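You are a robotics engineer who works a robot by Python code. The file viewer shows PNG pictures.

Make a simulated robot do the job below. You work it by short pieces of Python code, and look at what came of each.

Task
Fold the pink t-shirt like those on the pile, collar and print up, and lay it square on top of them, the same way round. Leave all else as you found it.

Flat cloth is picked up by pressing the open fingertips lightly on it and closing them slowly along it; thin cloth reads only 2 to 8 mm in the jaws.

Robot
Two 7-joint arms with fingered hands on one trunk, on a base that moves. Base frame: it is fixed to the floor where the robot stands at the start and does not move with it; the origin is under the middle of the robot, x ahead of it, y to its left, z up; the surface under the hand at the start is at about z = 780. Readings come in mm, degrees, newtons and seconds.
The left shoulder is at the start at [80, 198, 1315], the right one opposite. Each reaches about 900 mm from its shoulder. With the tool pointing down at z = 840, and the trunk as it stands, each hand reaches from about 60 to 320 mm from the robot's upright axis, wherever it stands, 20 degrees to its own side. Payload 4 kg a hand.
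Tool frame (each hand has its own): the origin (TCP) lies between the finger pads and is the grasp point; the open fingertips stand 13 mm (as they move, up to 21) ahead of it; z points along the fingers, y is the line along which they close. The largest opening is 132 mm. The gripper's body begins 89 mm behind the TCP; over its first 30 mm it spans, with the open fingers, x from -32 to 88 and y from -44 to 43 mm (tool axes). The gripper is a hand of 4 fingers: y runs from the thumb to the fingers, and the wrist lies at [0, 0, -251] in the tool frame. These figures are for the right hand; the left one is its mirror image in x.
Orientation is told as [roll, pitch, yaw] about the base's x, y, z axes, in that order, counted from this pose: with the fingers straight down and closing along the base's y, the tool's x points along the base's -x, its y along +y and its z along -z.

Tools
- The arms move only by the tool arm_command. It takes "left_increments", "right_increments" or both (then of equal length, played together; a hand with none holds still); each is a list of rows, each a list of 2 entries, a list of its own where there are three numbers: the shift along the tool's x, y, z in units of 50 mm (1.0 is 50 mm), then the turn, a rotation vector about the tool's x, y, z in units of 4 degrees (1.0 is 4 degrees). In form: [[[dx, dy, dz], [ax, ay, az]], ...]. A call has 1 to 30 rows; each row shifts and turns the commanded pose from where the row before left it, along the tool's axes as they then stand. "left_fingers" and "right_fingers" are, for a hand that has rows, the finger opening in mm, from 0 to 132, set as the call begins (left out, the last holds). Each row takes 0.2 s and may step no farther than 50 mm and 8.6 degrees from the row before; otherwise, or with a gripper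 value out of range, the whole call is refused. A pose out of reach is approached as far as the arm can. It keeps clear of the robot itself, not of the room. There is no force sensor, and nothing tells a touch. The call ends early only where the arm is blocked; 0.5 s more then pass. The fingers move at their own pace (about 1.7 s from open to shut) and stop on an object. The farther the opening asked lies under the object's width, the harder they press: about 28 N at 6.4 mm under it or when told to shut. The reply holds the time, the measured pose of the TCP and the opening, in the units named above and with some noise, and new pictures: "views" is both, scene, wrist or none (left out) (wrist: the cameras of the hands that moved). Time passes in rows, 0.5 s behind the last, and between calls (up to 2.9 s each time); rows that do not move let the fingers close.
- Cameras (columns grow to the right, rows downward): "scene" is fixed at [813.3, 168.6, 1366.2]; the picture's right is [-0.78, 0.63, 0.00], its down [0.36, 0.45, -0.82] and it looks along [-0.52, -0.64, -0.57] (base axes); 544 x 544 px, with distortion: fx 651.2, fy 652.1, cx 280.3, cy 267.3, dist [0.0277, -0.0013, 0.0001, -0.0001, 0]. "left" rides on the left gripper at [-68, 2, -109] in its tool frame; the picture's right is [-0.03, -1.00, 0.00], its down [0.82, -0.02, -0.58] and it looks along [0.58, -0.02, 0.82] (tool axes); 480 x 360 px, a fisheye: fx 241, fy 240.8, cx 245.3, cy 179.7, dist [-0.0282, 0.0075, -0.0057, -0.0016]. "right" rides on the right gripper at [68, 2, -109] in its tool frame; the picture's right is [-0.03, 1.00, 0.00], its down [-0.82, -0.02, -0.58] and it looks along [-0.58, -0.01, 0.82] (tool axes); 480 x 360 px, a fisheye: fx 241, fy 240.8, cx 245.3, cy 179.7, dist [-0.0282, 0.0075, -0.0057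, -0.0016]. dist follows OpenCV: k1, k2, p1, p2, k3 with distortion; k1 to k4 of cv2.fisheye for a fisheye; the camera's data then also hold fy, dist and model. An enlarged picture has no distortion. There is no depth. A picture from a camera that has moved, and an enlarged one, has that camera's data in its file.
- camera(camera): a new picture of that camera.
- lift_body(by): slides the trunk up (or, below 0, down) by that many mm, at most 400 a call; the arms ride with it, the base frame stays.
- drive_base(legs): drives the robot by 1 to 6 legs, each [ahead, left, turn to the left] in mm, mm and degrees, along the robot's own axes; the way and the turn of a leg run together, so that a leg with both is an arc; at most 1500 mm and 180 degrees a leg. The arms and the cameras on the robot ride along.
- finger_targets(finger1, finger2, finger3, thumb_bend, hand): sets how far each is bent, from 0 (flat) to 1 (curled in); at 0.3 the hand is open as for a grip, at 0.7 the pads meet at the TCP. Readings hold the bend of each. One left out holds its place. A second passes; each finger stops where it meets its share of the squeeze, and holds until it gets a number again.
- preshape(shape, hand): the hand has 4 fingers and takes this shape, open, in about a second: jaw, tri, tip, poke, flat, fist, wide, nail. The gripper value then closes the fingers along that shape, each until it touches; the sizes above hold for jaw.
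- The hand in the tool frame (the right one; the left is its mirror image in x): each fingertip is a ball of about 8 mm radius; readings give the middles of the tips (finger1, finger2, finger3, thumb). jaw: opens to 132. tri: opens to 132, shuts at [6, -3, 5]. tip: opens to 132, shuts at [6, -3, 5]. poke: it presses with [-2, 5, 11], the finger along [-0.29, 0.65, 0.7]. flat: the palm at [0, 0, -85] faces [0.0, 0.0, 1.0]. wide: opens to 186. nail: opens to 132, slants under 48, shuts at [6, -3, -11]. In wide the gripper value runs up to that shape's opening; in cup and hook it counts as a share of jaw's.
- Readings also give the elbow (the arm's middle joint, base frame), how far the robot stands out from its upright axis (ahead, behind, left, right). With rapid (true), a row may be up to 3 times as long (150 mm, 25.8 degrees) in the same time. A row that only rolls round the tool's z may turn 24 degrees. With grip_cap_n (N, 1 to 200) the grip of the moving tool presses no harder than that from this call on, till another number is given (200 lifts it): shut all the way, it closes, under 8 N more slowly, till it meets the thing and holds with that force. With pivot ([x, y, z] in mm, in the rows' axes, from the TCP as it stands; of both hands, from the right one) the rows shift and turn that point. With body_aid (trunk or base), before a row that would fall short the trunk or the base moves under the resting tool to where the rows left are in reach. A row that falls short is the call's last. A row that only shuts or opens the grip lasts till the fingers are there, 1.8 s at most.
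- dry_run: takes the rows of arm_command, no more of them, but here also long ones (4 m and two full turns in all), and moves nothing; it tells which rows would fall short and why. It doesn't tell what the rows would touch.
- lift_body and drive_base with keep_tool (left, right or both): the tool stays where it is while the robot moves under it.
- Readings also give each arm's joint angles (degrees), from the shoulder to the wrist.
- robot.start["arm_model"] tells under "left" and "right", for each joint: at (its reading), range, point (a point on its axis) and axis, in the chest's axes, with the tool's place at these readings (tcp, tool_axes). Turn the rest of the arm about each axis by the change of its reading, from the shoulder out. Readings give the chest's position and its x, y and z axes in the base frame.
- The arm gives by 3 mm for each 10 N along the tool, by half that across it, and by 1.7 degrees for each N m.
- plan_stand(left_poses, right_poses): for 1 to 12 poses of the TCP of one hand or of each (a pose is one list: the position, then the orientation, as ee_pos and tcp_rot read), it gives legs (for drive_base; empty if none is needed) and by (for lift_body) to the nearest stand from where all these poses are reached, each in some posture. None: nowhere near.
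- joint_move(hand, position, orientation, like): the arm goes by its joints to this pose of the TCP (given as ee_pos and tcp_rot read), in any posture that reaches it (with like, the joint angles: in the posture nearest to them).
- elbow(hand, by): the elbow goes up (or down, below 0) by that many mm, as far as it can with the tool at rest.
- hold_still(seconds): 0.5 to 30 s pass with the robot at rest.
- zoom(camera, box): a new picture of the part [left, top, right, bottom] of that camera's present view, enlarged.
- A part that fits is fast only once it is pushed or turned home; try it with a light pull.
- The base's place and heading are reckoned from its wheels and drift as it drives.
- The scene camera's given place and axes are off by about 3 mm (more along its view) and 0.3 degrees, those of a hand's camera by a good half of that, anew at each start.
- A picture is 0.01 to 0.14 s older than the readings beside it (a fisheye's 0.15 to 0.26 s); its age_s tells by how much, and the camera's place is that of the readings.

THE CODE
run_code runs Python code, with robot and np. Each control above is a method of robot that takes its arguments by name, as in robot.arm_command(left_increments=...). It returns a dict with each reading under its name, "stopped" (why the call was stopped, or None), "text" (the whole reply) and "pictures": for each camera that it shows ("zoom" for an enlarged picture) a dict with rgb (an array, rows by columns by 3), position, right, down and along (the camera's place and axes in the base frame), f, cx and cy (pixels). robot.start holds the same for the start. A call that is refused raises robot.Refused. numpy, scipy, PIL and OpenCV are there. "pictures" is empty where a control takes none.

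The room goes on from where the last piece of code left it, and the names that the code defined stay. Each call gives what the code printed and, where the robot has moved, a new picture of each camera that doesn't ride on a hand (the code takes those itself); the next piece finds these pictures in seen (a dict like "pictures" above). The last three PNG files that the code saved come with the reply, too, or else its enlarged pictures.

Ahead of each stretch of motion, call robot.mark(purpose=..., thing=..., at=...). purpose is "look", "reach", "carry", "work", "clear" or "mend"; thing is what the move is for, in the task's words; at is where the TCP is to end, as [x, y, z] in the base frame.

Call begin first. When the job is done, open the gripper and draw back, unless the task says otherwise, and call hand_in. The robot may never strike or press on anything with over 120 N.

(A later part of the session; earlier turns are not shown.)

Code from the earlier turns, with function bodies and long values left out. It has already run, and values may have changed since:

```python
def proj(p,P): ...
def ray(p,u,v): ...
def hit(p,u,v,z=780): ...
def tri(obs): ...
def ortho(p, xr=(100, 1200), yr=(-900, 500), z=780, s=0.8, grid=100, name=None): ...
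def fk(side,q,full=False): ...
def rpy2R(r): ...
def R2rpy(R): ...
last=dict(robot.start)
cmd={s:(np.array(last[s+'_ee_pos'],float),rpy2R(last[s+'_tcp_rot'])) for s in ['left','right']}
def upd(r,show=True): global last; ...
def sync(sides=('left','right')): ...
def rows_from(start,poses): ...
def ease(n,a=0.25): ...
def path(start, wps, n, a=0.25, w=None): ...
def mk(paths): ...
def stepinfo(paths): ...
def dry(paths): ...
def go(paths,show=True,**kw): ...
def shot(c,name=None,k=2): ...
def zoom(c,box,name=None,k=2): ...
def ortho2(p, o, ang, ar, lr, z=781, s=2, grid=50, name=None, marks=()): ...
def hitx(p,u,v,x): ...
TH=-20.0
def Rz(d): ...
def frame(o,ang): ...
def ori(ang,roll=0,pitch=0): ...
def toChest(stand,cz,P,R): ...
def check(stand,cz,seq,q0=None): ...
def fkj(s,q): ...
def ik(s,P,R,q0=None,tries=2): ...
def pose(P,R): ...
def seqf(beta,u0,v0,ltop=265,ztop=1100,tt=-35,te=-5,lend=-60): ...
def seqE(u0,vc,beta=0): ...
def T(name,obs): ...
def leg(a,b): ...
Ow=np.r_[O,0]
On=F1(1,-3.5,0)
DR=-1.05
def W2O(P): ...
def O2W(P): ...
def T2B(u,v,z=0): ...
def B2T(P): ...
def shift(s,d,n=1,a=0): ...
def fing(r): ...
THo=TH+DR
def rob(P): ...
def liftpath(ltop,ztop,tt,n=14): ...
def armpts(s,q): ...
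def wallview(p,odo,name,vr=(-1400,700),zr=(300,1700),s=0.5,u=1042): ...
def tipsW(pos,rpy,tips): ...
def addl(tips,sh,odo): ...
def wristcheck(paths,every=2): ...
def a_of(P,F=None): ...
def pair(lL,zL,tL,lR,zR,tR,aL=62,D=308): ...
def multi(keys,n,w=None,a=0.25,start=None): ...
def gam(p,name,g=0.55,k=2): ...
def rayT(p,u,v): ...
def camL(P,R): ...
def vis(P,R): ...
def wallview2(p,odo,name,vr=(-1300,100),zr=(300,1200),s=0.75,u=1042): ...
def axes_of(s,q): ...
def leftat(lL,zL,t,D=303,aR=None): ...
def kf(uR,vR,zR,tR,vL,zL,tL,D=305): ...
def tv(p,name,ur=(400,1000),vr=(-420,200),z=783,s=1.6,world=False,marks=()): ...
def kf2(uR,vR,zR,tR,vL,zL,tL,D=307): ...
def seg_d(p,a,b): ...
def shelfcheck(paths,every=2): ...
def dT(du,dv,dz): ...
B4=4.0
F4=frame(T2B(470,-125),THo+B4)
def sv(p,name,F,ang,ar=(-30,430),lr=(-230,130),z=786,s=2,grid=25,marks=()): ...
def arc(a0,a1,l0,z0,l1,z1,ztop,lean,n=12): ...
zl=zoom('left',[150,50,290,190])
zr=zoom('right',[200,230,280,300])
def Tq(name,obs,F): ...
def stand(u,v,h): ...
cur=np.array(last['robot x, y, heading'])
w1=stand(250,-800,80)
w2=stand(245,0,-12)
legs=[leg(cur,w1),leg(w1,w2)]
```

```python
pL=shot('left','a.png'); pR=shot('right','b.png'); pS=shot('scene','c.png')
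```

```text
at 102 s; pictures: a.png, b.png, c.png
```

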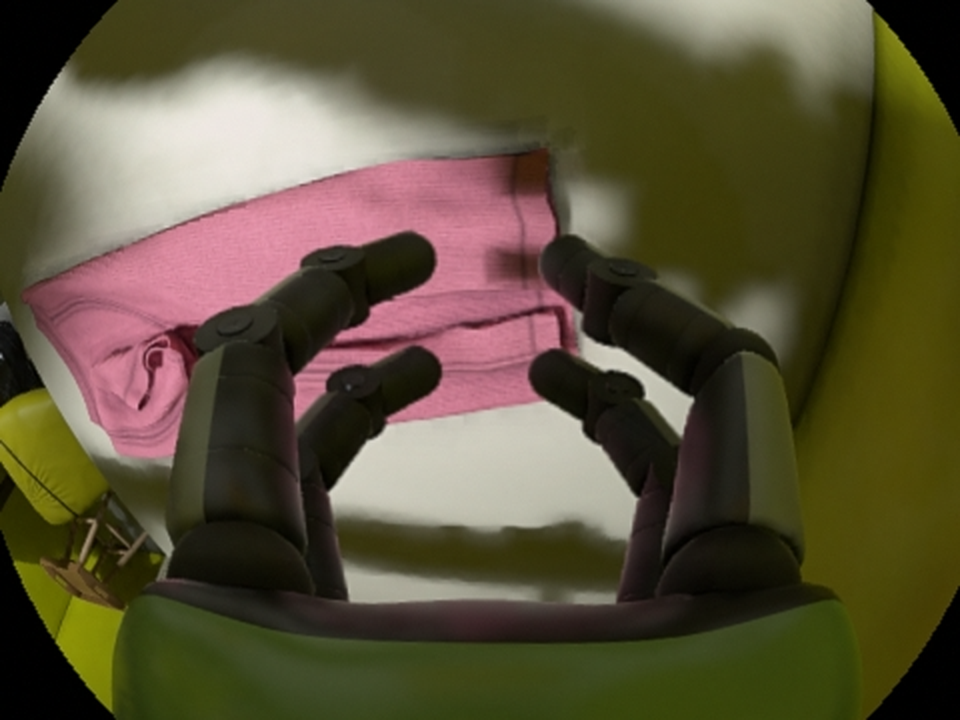

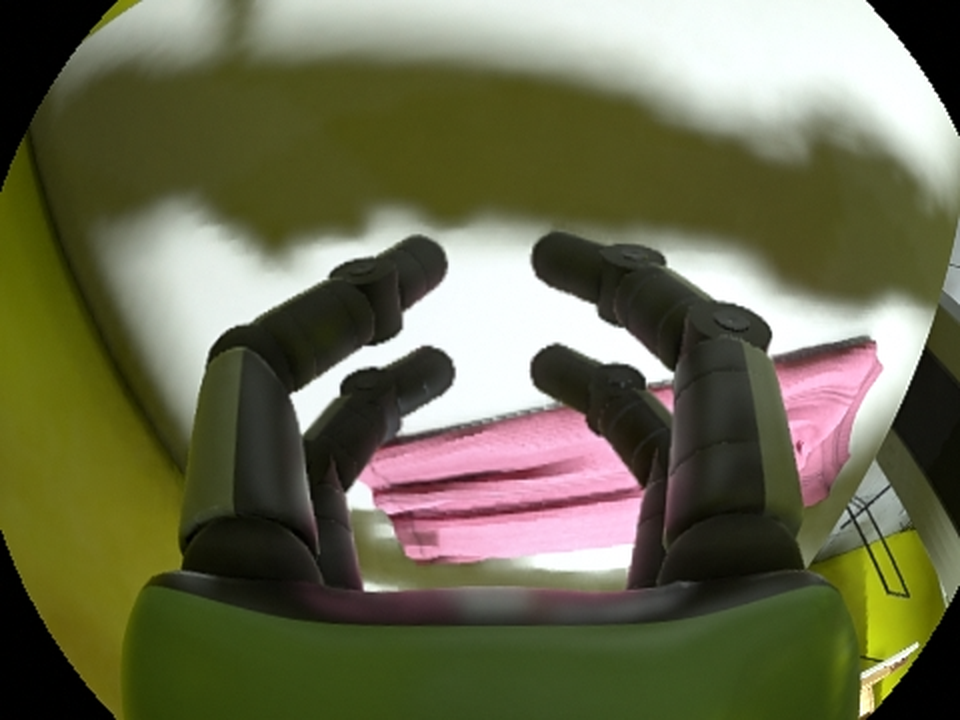

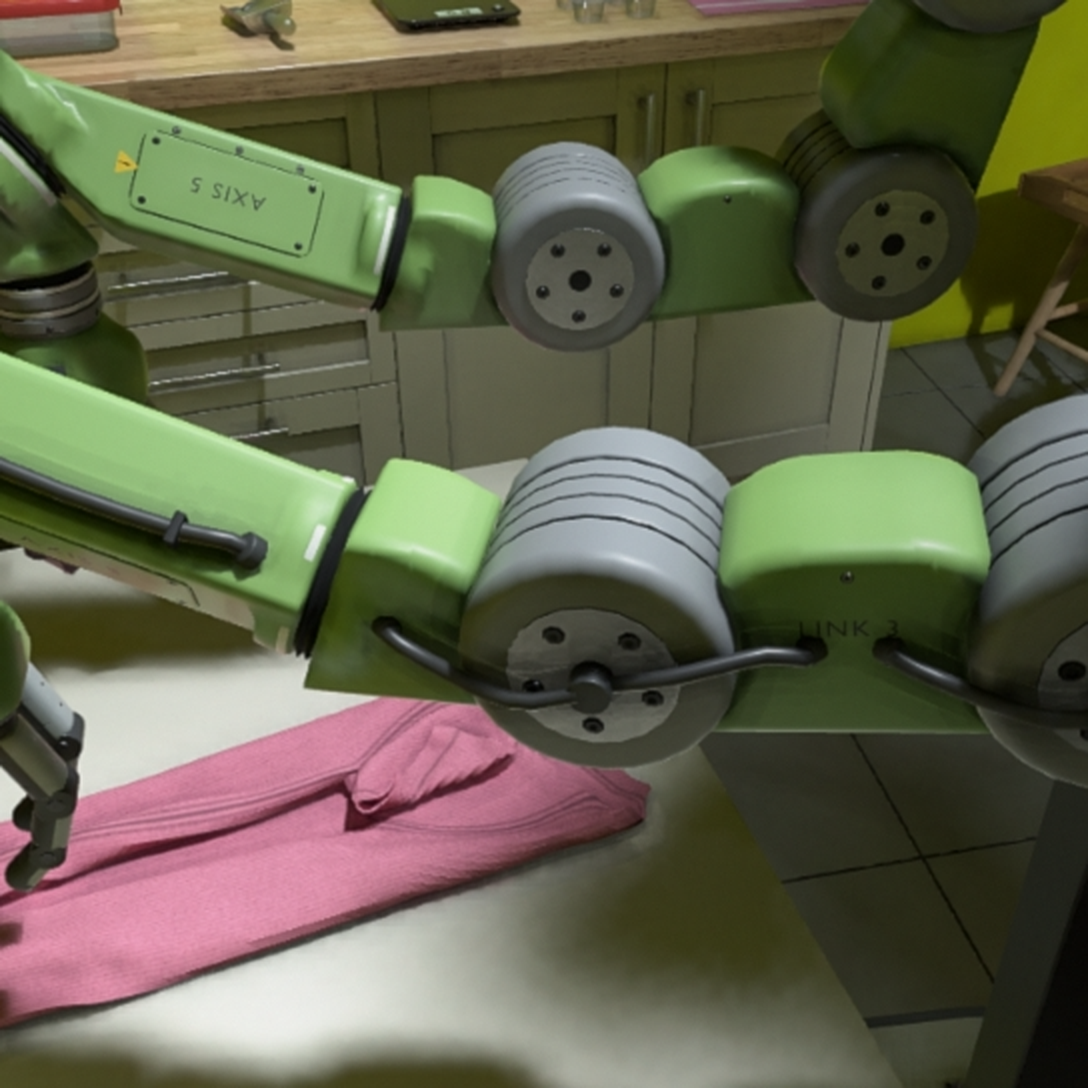

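```python
print({k:v for k,v in last.items() if k!='text'})
print(B2T([*last['robot x, y, heading'][:2],0]))
for nm in ['S1','S2','S3','legs','b1','b2','tgt','st','sA','sB']:
    if nm in globals(): print(nm,globals()[nm])
sv(pL,'a.png',F4,THo+B4,lr=(-150,150),z=790,s=2.2)
sv(pR,'b.png',F4,THo+B4,lr=(-150,150),z=790,s=2.2)
```

```text
{'stopped': None, 't': 101.8, 'left_ee_pos': [772.5, -325.1, 886.3], 'left_tcp_rot': [-0.1, 0.0, 65.4], 'left_grip_width': 25.7, 'left_shape': 'jaw', 'left_bend': [0.62, 0.62, 0.62, 0.62], 'left_fingertips': [[-17.7, 21.7, 6.1], [17.5, 20.9, 5.4], [18.1, -20.4, 4.9], [-18.2, -20.5, 5.6]], 'left_joint angles': [-16.8, 27.1, 42.5, 39.3, 126.3, 139.7, -31.5], 'left_elbow': [564.6, -102.9, 1078.6], 'right_ee_pos': [626.7, -537.0, 886.0], 'right_tcp_rot': [0.0, 0.0, 65.5], 'right_grip_width': 22.8, 'right_shape': 'jaw', 'right_bend': [0.63, 0.63, 0.63, 0.63], 'right_fingertips': [[18.3, 19.0, 6.1], [-17.3, 19.2, 5.9], [-18.4, -18.8, 4.4], [18.2, -18.7, 5.0]], 'right_joint angles': [2.2, 11.6, 61.1, 37.4, 124.4, 142.1, -63.3], 'right_elbow': [371.5, -374.4, 1066.8], 'trunk travel left (down, up)': [-658.0, 182.0], 'robot x, y, heading': [227.5, -53.2, -29.9], 'stands out': [669.0, 275.0, 281.0, 313.0], 'chest position': [229.5, -57.3, 1248.9], 'chest axes': [[0.8659, -0.5002, -0.0028], [0.5002, 0.8659, 0.001], [0.0019, -0.0023, 1.0]], 'pictures': {'scene': {'position': array([ 813.3,  168.6, 1366.2]), 'right': array([-0.7769,  0.6296,  0.    ]), 'down': array([ 0.3619,  0.4465, -0.8183]), 'along': array([-0.5152, -0.6358, -0.5748]), 'f': 651.2, 'cx': 280.3, 'cy': 267.3, 'fy': 652.1, 'dist': array([ 0.0277, -0.0013,  0.0001, -0.0001,  0.    ]), 'model': 'radial', 'age_s': 0.104, 'rgb': array([[[154,  67,  50],
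        [154,  67,  50],
        [153,  67,  50],
        ...,
        [172, 182, 174],
        [188, 203, 189],
        [178, 198, 177]],

       [[150,  64,  52],
        [150,  64,  51],
        [149,  64,  51],
        ...,
        [167, 176, 168],
        [182, 194, 183],
        [184, 201, 183]],

       [[150,  66,  58],
        [151,  67,  59],
        [151,  67,  60],
        ...,
        [161, 170, 162],
        [174, 185, 175],
        [186, 199, 185]],

       ...,

       [[216, 221, 209],
        [216, 221, 209],
        [215, 219, 208],
        ...,
        [ 24,  25,  13],
        [ 25,  26,  14],
        [ 26,  27,  15]],

       [[217, 222, 210],
        [216, 221, 209],
        [217, 222, 210],
        ...,
        [ 16,  17,   8],
        [ 22,  23,  12],
        [ 25,  27,  15]],

       [[214, 221, 209],
        [216, 222, 210],
        [217, 222, 210],
        ...,
        [  7,   6,   1],
        [ 14,  14,   7],
        [ 20,  22,  12]]], shape=(544, 544, 3), dtype=uint8)}, 'right': {'position': array([ 292.1, -387.8, 1088.9]), 'right': array([ 2.580e-02,  9.997e-01, -4.000e-04]), 'down': array([ 0.8159, -0.0208,  0.5778]), 'along': array([ 0.5776, -0.0153, -0.8162]), 'f': 241.0, 'cx': 245.3, 'cy': 179.7, 'fy': 240.8, 'dist': array([-0.0282,  0.0075, -0.0057, -0.0016]), 'model': 'fisheye', 'age_s': 0.184, 'rgb': array([[[1, 0, 0],
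        [0, 0, 0],
        [1, 0, 1],
        ...,
        [0, 1, 0],
        [0, 0, 0],
        [0, 0, 0]],

       [[0, 0, 0],
        [1, 0, 1],
        [1, 0, 1],
        ...,
        [0, 1, 0],
        [0, 0, 0],
        [0, 0, 0]],

       [[1, 1, 1],
        [0, 0, 0],
        [0, 0, 0],
        ...,
        [1, 2, 1],
        [0, 1, 0],
        [0, 1, 0]],

       ...,

       [[0, 0, 0],
        [1, 0, 0],
        [2, 1, 1],
        ...,
        [0, 0, 0],
        [0, 1, 1],
        [0, 1, 0]],

       [[1, 0, 0],
        [1, 0, 0],
        [0, 0, 0],
        ...,
        [0, 1, 0],
        [0, 1, 1],
        [0, 0, 0]],

       [[2, 0, 1],
        [0, 0, 0],
        [2, 1, 1],
        ...,
        [0, 1, 0],
        [0, 0, 0],
        [0, 0, 0]]], shape=(360, 480, 3), dtype=uint8)}, 'left': {'position': array([ 452. ,  -58.6, 1105.8]), 'right': array([ 0.026 , -0.9997,  0.001 ]), 'down': array([-0.815 , -0.0206,  0.5791]), 'along': array([-0.5789, -0.0159, -0.8152]), 'f': 241.0, 'cx': 245.3, 'cy': 179.7, 'fy': 240.8, 'dist': array([-0.0282,  0.0075, -0.0057, -0.0016]), 'model': 'fisheye', 'age_s': 0.218, 'rgb': array([[[1, 0, 1],
        [0, 0, 1],
        [1, 0, 1],
        ...,
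        [0, 0, 0],
        [0, 0, 0],
        [1, 1, 0]],

       [[0, 0, 0],
        [0, 1, 1],
        [0, 0, 0],
        ...,
        [0, 0, 0],
        [0, 0, 0],
        [0, 0, 0]],

       [[1, 3, 1],
        [0, 1, 0],
        [2, 2, 2],
        ...,
        [0, 0, 0],
        [0, 0, 0],
        [0, 0, 0]],

       ...,

       [[1, 1, 1],
        [0, 0, 0],
        [1, 1, 1],
        ...,
        [0, 0, 0],
        [0, 0, 0],
        [0, 1, 0]],

       [[1, 0, 1],
        [0, 0, 0],
        [0, 0, 0],
        ...,
        [0, 0, 0],
        [0, 0, 0],
        [0, 0, 0]],

       [[0, 0, 0],
        [0, 0, 0],
        [0, 0, 0],
        ...,
        [1, 0, 0],
        [0, 0, 0],
        [0, 1, 0]]], shape=(360, 480, 3), dtype=uint8)}}, 'arm_model': {'left': {'at': [-40.26, -21.03, 91.93, 47.15, 106.27, 163.41, -123.49], 'range': [[-107.0, 107.0], [-66.0, 124.0], [-26.0, 95.0], [2.0, 147.0], [-164.0, 164.0], [-164.0, 164.0], [-172.0, 172.0]], 'point': [[78.1, 198.9, 100.1], [78.3, 198.8, 0.1], [32.5, 237.6, -156.8], [162.6, 127.4, -177.4], [241.3, 60.8, -163.1], [380.9, -57.5, -65.3], [381.1, -57.6, -135.3]], 'axis': [[-0.0013, 0.001, 1.0], [-0.6462, -0.7631, -0.0001], [-0.6462, -0.7631, -0.0001], [-0.6462, -0.7631, -0.0001], [-0.6729, 0.5699, -0.4717], [-0.479, 0.7235, 0.4971], [-0.0026, 0.0026, 1.0]], 'slides': [False, False, False, False, False, False, False], 'tcp': [381.5, -58.1, -316.6], 'tool_axes': [[-1.0, 0.0001, -0.0026], [0.0001, 1.0, -0.0026], [0.0026, -0.0026, -1.0]]}, 'right': {'at': [34.43, -39.79, 95.15, 62.77, 105.83, 163.87, -18.61], 'range': [[-107.0, 107.0], [-66.0, 124.0], [-26.0, 95.0], [2.0, 147.0], [-164.0, 164.0], [-164.0, 164.0], [-172.0, 172.0]], 'point': [[78.1, -196.2, 100.5], [78.3, -196.3, 0.4], [-10.2, -135.6, -128.8], [120.7, -225.4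, -194.3], [205.8, -283.7, -179.9], [356.5, -387.0, -81.8], [356.7, -387.2, -151.8]], 'axis': [[0.0013, -0.001, -1.0], [-0.5655, -0.8248, 0.0], [-0.5655, -0.8248, 0.0], [-0.5655, -0.8248, 0.0], [0.7267, -0.4982, 0.473], [0.822, -0.2772, -0.4974], [0.0028, -0.0018, -1.0]], 'slides': [False, False, False, False, False, False, False], 'tcp': [357.2, -387.5, -333.1], 'tool_axes': [[-1.0, 0.0, -0.0027], [0.0, 1.0, -0.0018], [0.0028, -0.0018, -1.0]]}}, "left joints allow a turn about the tool's z of": [150.0, -220.0], "right joints allow a turn about the tool's z of": [250.0, -120.0], 'cut short': 'leg 2', 'stopped in row 8 (right hand)': 'the arm was blocked; the commanded pose is now the measured one', 'stopped in row 4 (right hand)': 'the arm was blocked; the commanded pose is now the measured one', 'right hand out of reach, approached as far as the arm can': 'row 1'}
[225.14496712  25.68394561   0.        ]
legs [[-132.48828583248536, 339.41852237995926, -8.550000000000011], [494.6634387169064, 743.3482224124724, -92.0]]
tgt [ 680.  -50. 1020.]
st (300, 230, -55)
sB [311.82592104 -49.64468718 -65.        ]
at 102 s; pictures: a.png, b.png
```

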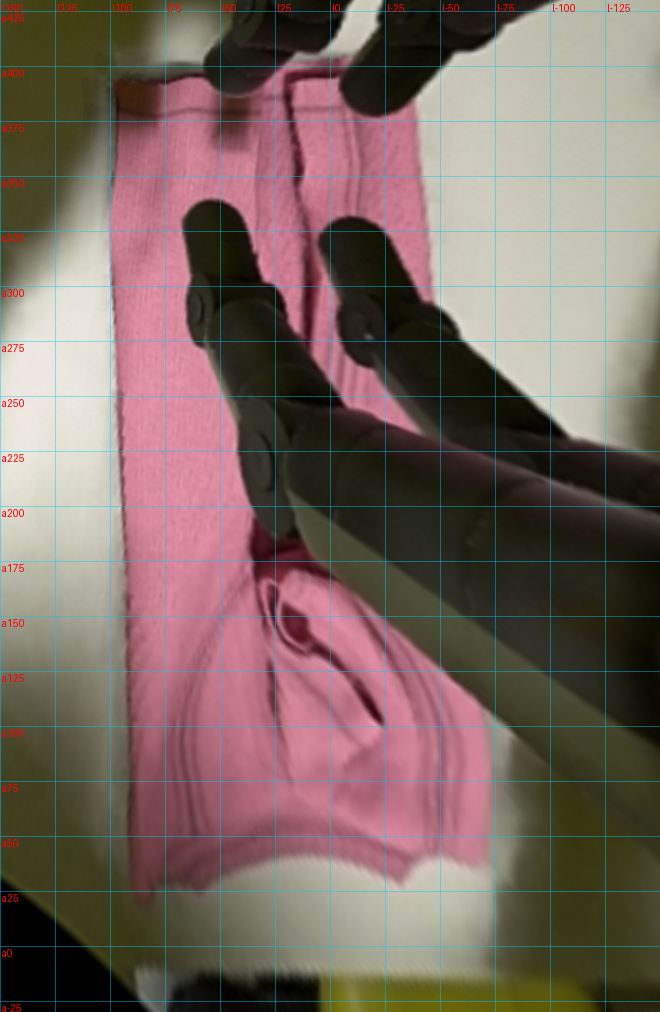

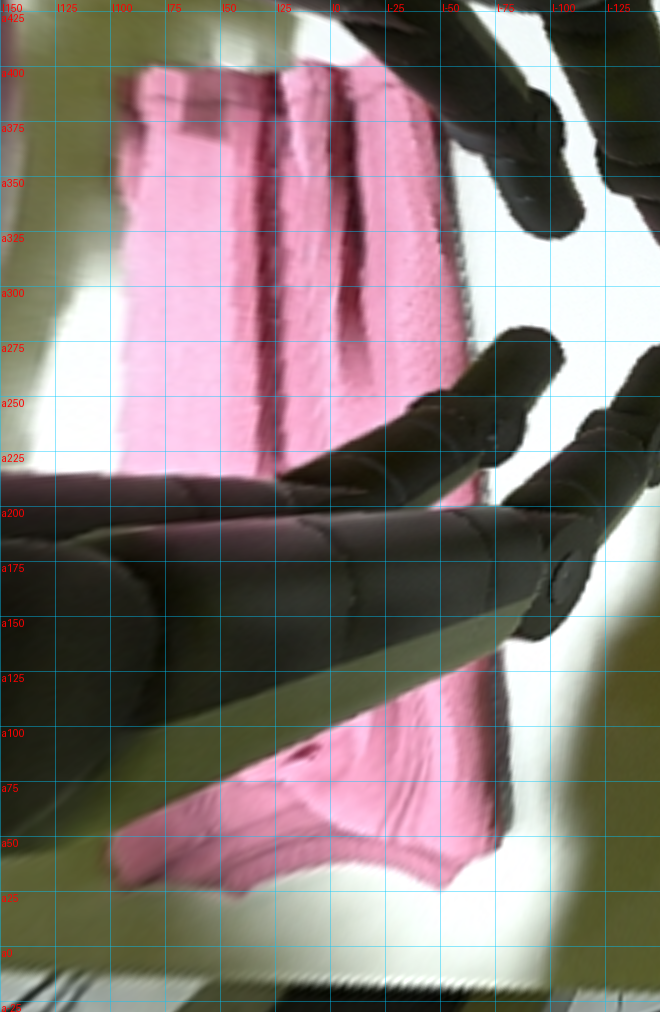

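```python
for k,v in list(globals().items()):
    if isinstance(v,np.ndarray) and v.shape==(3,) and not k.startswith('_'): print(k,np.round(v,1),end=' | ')
print()
def endpose(b,legs):
    b=np.array(b,float)
    for a_,l_,t_ in legs:
        h=np.radians(t_)/2; s=np.sin(h)/h if abs(h)>1e-6 else 1
        d=Rz(b[2]+t_/2)@np.array([a_,l_,0])*s; b=b+[d[0],d[1],t_]
    return b
bb=np.array(last['robot x, y, heading'])
inv=[[-x for x in l_] for l_ in legs[::-1]]
print('start if legs ran in full',endpose(bb,inv))
```

```text
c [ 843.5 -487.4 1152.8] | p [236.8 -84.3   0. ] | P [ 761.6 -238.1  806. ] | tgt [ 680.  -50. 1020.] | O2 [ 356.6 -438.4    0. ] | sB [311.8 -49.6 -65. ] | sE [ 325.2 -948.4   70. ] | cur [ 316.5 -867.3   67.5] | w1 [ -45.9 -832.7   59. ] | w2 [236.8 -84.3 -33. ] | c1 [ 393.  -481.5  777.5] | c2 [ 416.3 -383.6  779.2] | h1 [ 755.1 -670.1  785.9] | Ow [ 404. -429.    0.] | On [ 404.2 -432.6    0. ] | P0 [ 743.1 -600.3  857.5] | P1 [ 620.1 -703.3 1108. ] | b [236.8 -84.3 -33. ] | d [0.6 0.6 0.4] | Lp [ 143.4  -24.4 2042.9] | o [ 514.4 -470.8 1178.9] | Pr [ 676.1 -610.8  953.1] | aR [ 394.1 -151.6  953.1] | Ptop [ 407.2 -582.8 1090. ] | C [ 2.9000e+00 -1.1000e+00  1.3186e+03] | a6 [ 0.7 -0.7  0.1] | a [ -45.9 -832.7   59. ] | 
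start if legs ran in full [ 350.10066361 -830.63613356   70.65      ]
at 102 s; pictures: none, as the robot has not moved
```

```python
def both(name,pa,al1,pb,al2,z=790,F=None):
    F=F or F4
    u1=proj(pa,F(*al1,z)); u2=proj(pb,F(*al2,z))
    X,res=tri([(pa,*np.ravel(u1)),(pb,*np.ravel(u2))]); print(name,np.round(a_of(X,F),1),res); return X
both('collarL',pL,(24,59),pR,(22,42))
both('collarR',pL,(28,-32),pR,(27,-50))
both('shR',pL,(36,-71),pR,(44,-76))
both('hem flap2',pL,(397,17),pR,(402,17))
for nm,p in (('L',pL),('R',pR)): print(nm,np.round(a_of(p['position'],F4)))
print(a_of(cmd['left'][0],F4),a_of(cmd['right'][0],F4))
zL=zoom('left',[200,50,330,215],'a.png',2)
zR=zoom('right',[170,190,290,300],'b.png',2)
sv(pL,'c.png',F4,THo+B4,lr=(-150,150),z=782,s=2.2)
```

```text
collarL [  9.6  55.7 780.8] [array([ 0.3, -0.2]), array([0.3, 0.2])]
collarR [ 13.2 -39.6 780.1] [array([ 0.5, -0.3]), array([0.5, 0.4])]
shR [ 37.1 -71.7 787.5] [array([ 1.2, -0.7]), array([1.5, 1. ])]
hem flap2 [399.2  16.3 790.4] [array([2.3, 0.6]), array([ 1.6, -0.1])]
L [374. 136. 995.]
R [ 279. -246.  996.]
[367.02218913  67.24465885 886.3       ] [ 289.76058679 -178.09163036  886.        ]
at 102 s; pictures: a.png, b.png, c.png
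```

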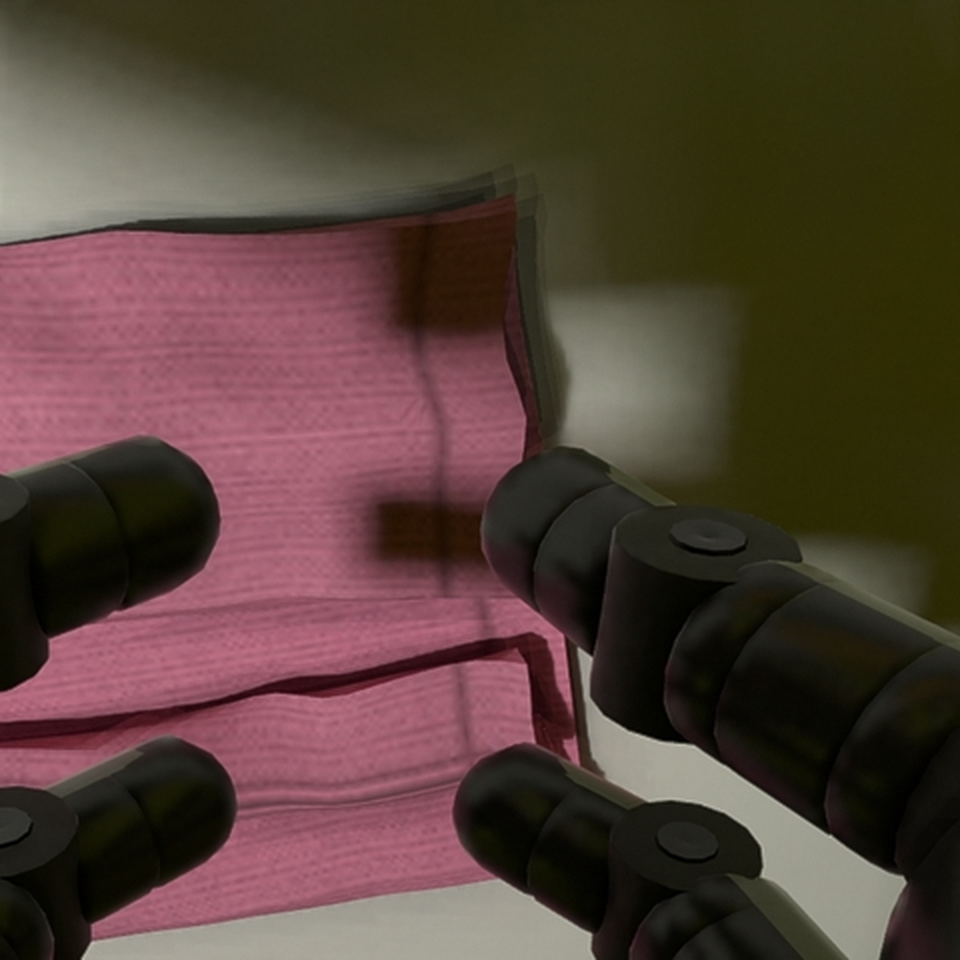

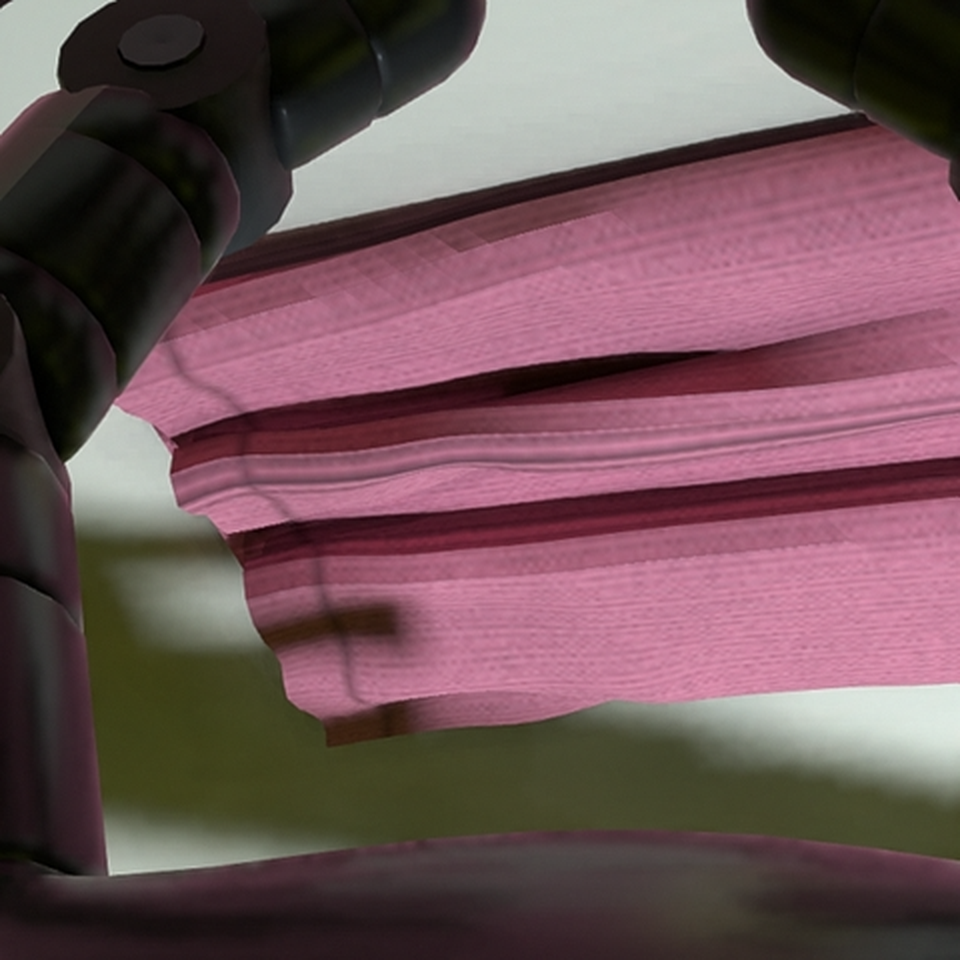

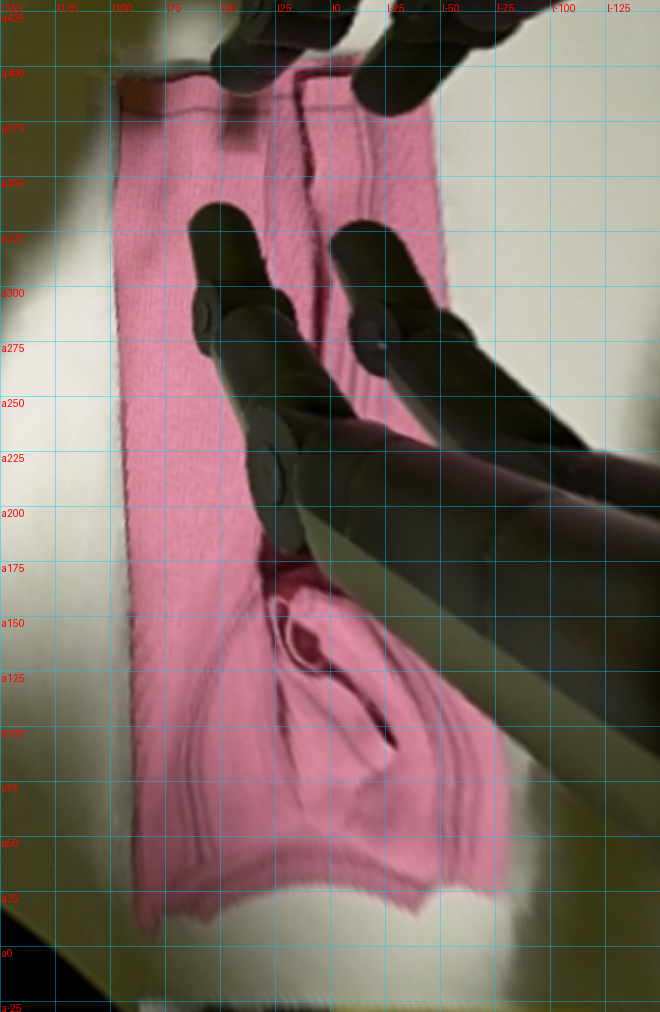

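```python
B5=7.4
A5=THo+B5
F5=frame(F4(3,5.5,0),A5)
# update drift transform (world <-> odometry) from the strip
Ow_new=O2W(F4(200,-3,0)); On_new=F5(200,-3,0); DR_old=DR
print('old',Ow,On,DR,THo)
Ow,On,DR=Ow_new,On_new,DR+3.4
THo=TH+DR
print('new',Ow,On,DR,THo,'base in table',B2T([*last['robot x, y, heading'][:2],0]),last['robot x, y, heading'][2]-THo)
sv(pL,'a.png',F5,A5,lr=(-130,130),z=788,s=2.2,marks=[(394,16),(394,-20),(350,16),(350,-20)])
tv(pL,'b.png',ur=(380,1100),vr=(-300,480),z=781,s=1.2)
Y5=A5+90
Rg=ori(Y5)
p1={'left':path(cmd['left'],[(F5(371,4,842),Rg),(F5(372,-2,812),Rg),(F5(372,-2,792),Rg)],7)}
print(robot.dry_run(**mk(p1))['text']); stepinfo(p1); shelfcheck(p1,2)
```

```text
old [ 404. -429.    0.] [ 404.22509863 -432.6330883     0.        ] -1.05 -21.05
new [ 590.32844097 -336.22230121    0.        ] [ 600.01606245 -327.51070885    0.        ] 2.3499999999999996 -17.65 base in table [231.57023178  34.4090662    0.        ] -12.25
every row is in reach
left fingertips at the last pose, as now bent (base frame): [[750.0, -344.0, 785.0], [743.0, -379.0, 786.0], [784.0, -389.0, 786.0], [792.0, -354.0, 785.0]]
left_increments 7 max step 19.5 deg 3.7
left
   2: j2=34 d=[419 369 262 225 146 146]
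   4: j2=40 d=[419 353 259 236 176 176]
   6: j2=43 d=[419 344 262 250 205 205]
   7: j2=43 d=[419 343 263 253 211 211]
at 102 s; pictures: scene, a.png, b.png
```

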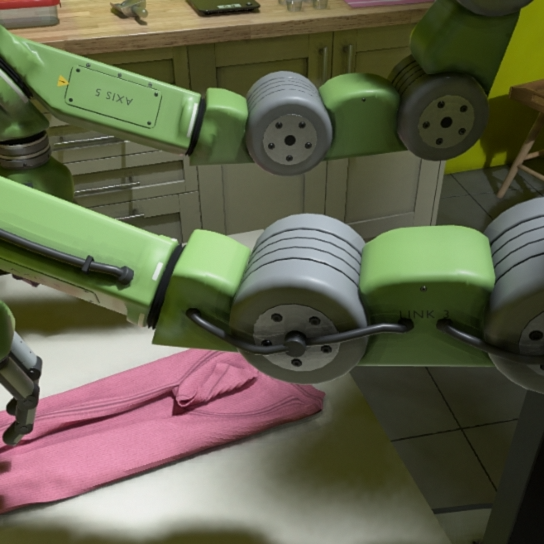

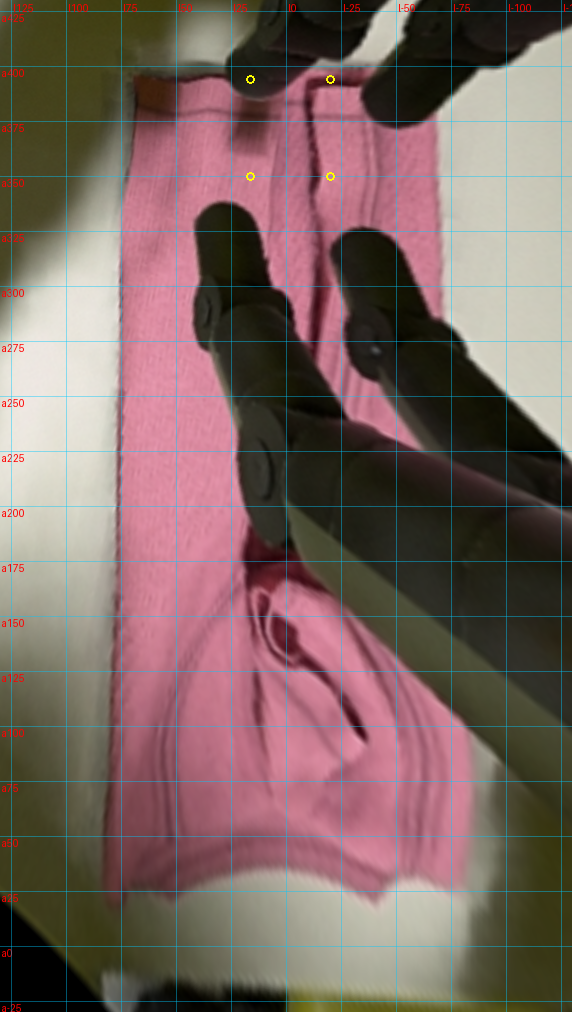

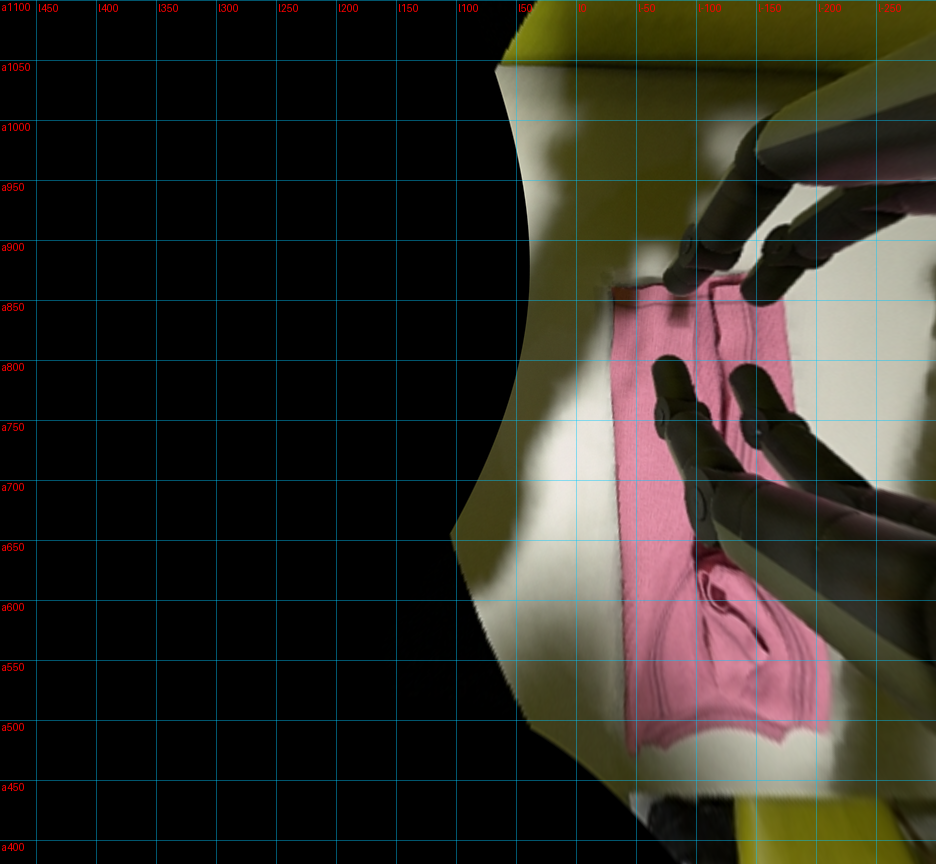

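```python
def foldpath(start,tend=30,n=17):
    wps=[(F5(358,-2,838),ori(Y5,-6)),(F5(312,-2,895),ori(Y5,-18)),(F5(235,-2,930),ori(Y5,-28)),(F5(160,-2,920),ori(Y5,-tend)),(F5(98,-2,878),ori(Y5,-tend)),(F5(66,-2,840),ori(Y5,-tend)),(F5(56,-2,818),ori(Y5,-tend))]
    return path(start,wps,n,a=0.2)
for te in (30,20):
    p2={'left':p1['left']+foldpath(p1['left'][-1],te)}
    print(robot.dry_run(**mk(p2))['text']); stepinfo(p2); shelfcheck(p2,2)
```

```text
left hand would fall short: row 21, 22, 23, 24 (row 21: the arm would meet the other arm; short by 21.0 mm and 0.0 degrees; the last pose is in reach with the trunk moved by 50.0 mm; with body_aid the robot looks for a place from which the rows are in reach)
left fingertips at the last pose, as now bent (base frame): [[449.0, -271.0, 801.0], [441.0, -306.0, 803.0], [476.0, -315.0, 824.0], [485.0, -280.0, 823.0]]
left_increments 24 max step 31.7 deg 4.9
left
   2: j2=34 d=[419 369 262 225 146 146]
   4: j2=40 d=[419 353 259 236 176 176]
   6: j2=43 d=[419 344 262 250 205 205]
   8: j2=41 d=[419 350 269 255 208 208]
   10: j2=30 d=[419 381 298 261 197 197]
   12: j2=15 d=[419 415 343 280 157 157]
   14: j2=2 d=[419 421 383 310 151 151]
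   16: j2=-8 d=[419 421 423 351 199 199]
   18: j2=-15 d=[419 421 454 388 258 258]
   20: j2=-18 d=[419 421 481 428 319 319]
   22: j2=-18 d=[419 421 492 460 372 372]
   24: j2=-18 d=[419 421 493 473 394 394]
left hand would fall short: row 22, 23, 24 (row 22: the arm would meet the other arm; short by 13.0 mm and 0.0 degrees; the last pose is in reach with the trunk moved by -50.0 mm; with body_aid the robot looks for a place from which the rows are in reach)
left fingertips at the last pose, as now bent (base frame): [[447.0, -270.0, 804.0], [439.0, -305.0, 806.0], [477.0, -315.0, 820.0], [486.0, -280.0, 819.0]]
left_increments 24 max step 31.7 deg 4.9
left
   2: j2=34 d=[419 369 262 225 146 146]
   4: j2=40 d=[419 353 259 236 176 176]
   6: j2=43 d=[419 344 262 250 205 205]
   8: j2=41 d=[419 350 269 255 208 208]
   10: j2=30 d=[419 381 298 261 197 197]
   12: j2=15 d=[419 415 343 280 157 157]
   14: j2=2 d=[419 421 383 310 151 151]
   16: j2=-7 d=[419 421 413 340 186 186]
   18: j2=-14 d=[419 421 428 358 215 215]
   20: j2=-17 d=[419 421 463 401 276 276]
   22: j2=-17 d=[419 421 486 438 330 330]
   24: j2=-16 d=[419 421 490 453 352 352]
at 102 s; pictures: scene
```

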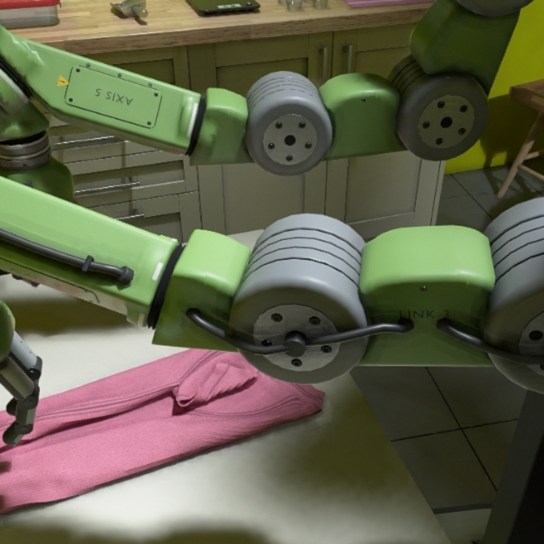

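```python
def foldpath(start,tend=30,lean=0,n=17):
    tm=max(tend,22)
    wps=[(F5(358,-2,838),ori(Y5,-6)),(F5(312,-2,895),ori(Y5,-18)),(F5(235,-2,930),ori(Y5,-25)),(F5(160,-2,920),ori(Y5,-tm,lean*.4)),(F5(98,-2,878),ori(Y5,-(tm+tend)/2,lean*.8)),(F5(66,-2,840),ori(Y5,-tend,lean)),(F5(56,-2,818),ori(Y5,-tend,lean))]
    return path(start,wps,n,a=0.2)
print('wrist side for +lean',np.round(a_of(F5(56,0,818)-251*ori(Y5,-20,8)[:,2],F5)))
for te,ln in ((20,8),(20,5),(25,8),(10,0),(15,4)):
    p2={'left':p1['left']+foldpath(p1['left'][-1],te,ln)}
    print(te,ln,robot.dry_run(**mk(p2))['text'][:170])
```

```text
wrist side for +lean [ -30.   33. 1052.]
20 8 every row is in reach
left fingertips at the last pose, as now bent (base frame): [[446.0, -272.0, 802.0], [438.0, -307.0, 808.0], [477.0, -314.0, 822.0], [486.0, -280.0,
20 5 every row is in reach
left fingertips at the last pose, as now bent (base frame): [[446.0, -272.0, 803.0], [438.0, -306.0, 807.0], [477.0, -315.0, 822.0], [486.0, -280.0,
25 8 every row is in reach
left fingertips at the last pose, as now bent (base frame): [[447.0, -273.0, 801.0], [439.0, -307.0, 807.0], [477.0, -314.0, 825.0], [486.0, -279.0,
10 0 every row is in reach
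left fingertips at the last pose, as now bent (base frame): [[445.0, -270.0, 808.0], [437.0, -305.0, 809.0], [477.0, -315.0, 816.0], [486.0, -280.0,
15 4 every row is in reach
left fingertips at the last pose, as now bent (base frame): [[445.0, -271.0, 805.0], [438.0, -306.0, 809.0], [477.0, -315.0, 819.0], [486.0, -280.0,
at 102 s; pictures: scene
```

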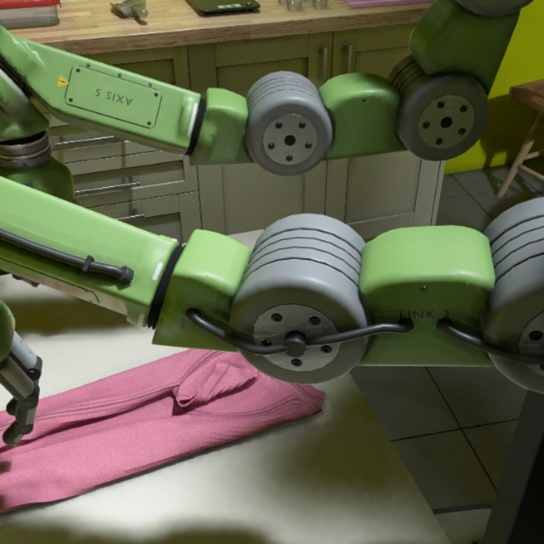

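```python
robot.mark(purpose='reach',thing='hem of the pink t-shirt',at=[float(x) for x in F5(372,-2,792)])
r=go(p1,left_fingers=30)
pL1=shot('left','a.png')
r=go({'left':shift('left',[0,0,0],1)},left_fingers=15,show=False); print(r['left_grip_width'],r['left_ee_pos'])
r=go({'left':shift('left',[0,0,0],1)},left_fingers=0)
print(r['left_fingertips'])
pL2=shot('left','b.png'); zR=zoom('right',[160,170,310,310],'c.png',2)
```

```text
t 103.6 stopped None
  left [767.6, -366.6, 797.5] [0.1, -0.1, 76.3] w 29.6 q [-19.9, 40.5, 16.7, 37.5, 141.2, 116.3, -2.7]
  right [625.2, -536.7, 887.1] [-0.1, 0.0, 65.5] w 22.8 q [2.2, 11.8, 60.8, 37.4, 124.6, 142.0, -63.1]
  base [227.4, -53.2, -29.9] chest [228.3, -56.7, 1248.8]
18.6 [767.8, -366.8, 797.7]
t 105.0 stopped None
  left [768.3, -365.8, 794.6] [0.0, -0.1, 76.2] w 13.6 q [-19.9, 40.3, 16.6, 37.7, 141.3, 116.0, -2.6]
  right [627.3, -536.9, 885.7] [0.0, 0.0, 65.5] w 22.8 q [2.2, 11.7, 61.0, 37.4, 124.5, 142.1, -63.2]
  base [227.5, -53.2, -29.9] chest [230.3, -56.7, 1247.9]
[[-18.1, 9.3, 1.9], [17.7, 10.0, 2.2], [17.9, -7.7, 1.6], [-17.8, -8.6, 1.6]]
at 105 s; pictures: scene, a.png, b.png, c.png
```

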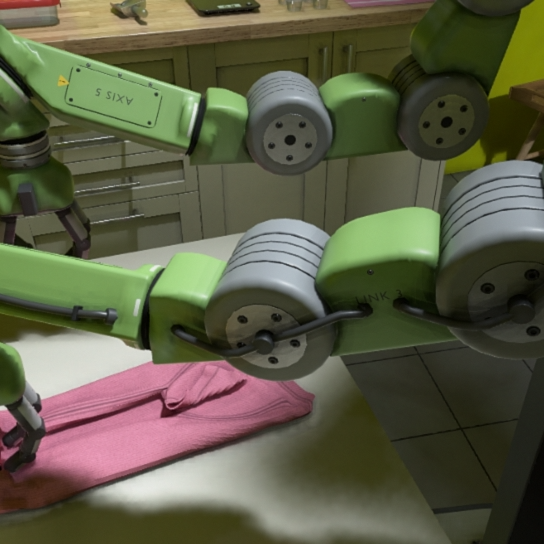

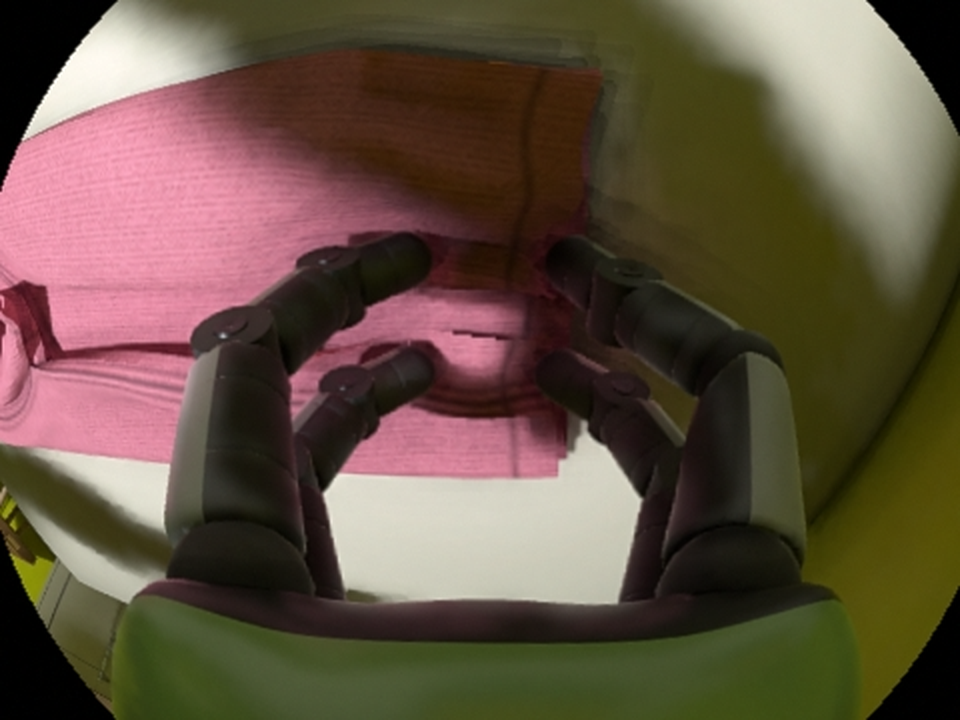

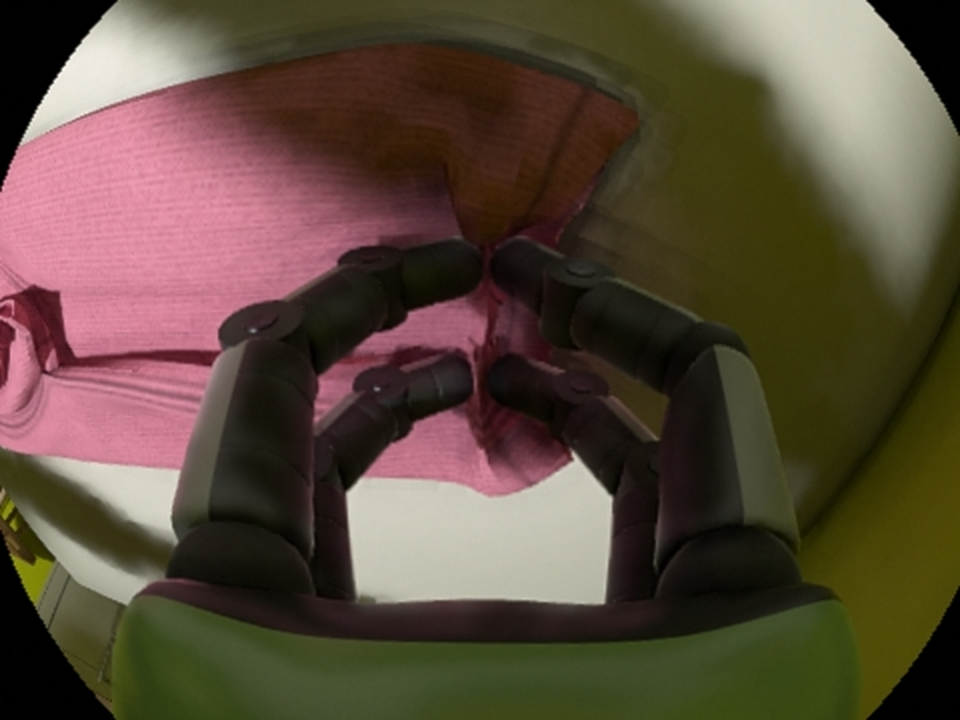

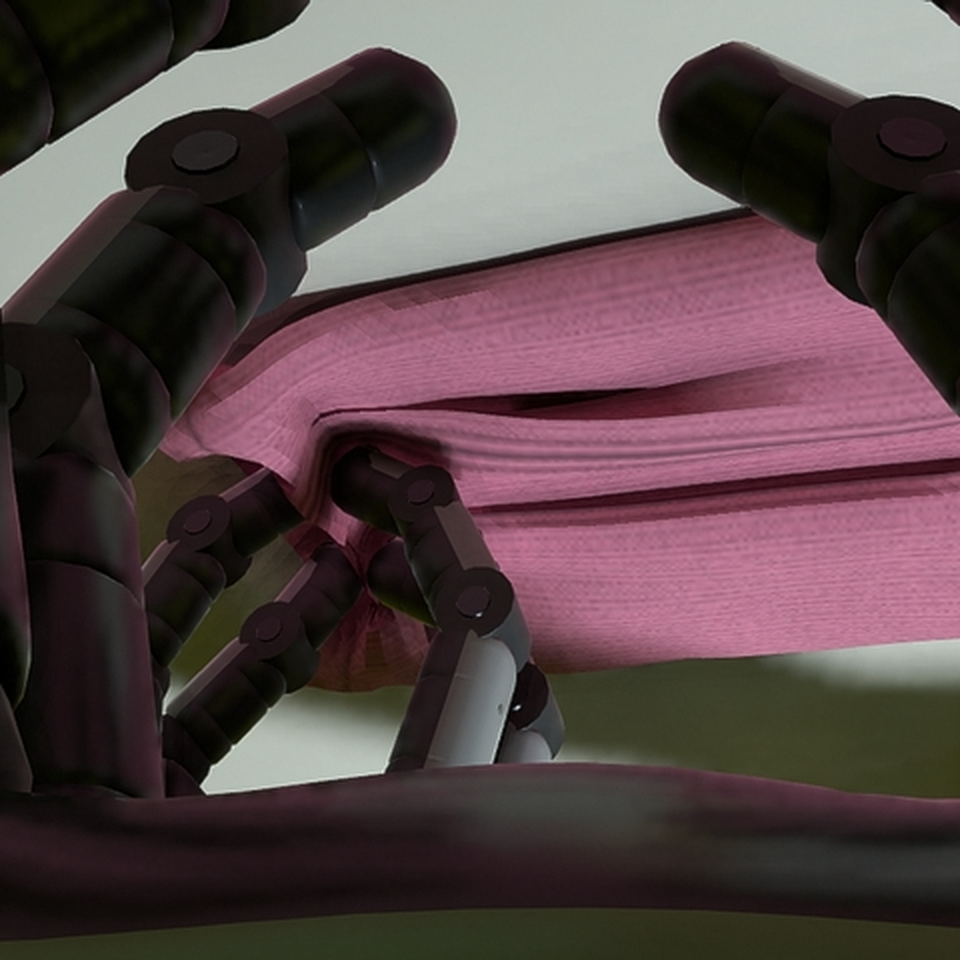

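```python
pR2=shot('right'); pS2=shot('scene')
sv(pR2,'a.png',F5,A5,lr=(-130,130),z=782,s=2)
sv(pR,'b.png',F5,A5,lr=(-130,130),z=782,s=2)
for p,px in ((pS,(324,399)),(pS2,(314,402))):
    X=hit(p,px[0],px[1],785); print(np.round(a_of(W2O(X),F5)))
```

```text
[ 11.  56. 785.]
[ 24.  56. 785.]
at 105 s; pictures: a.png, b.png
```

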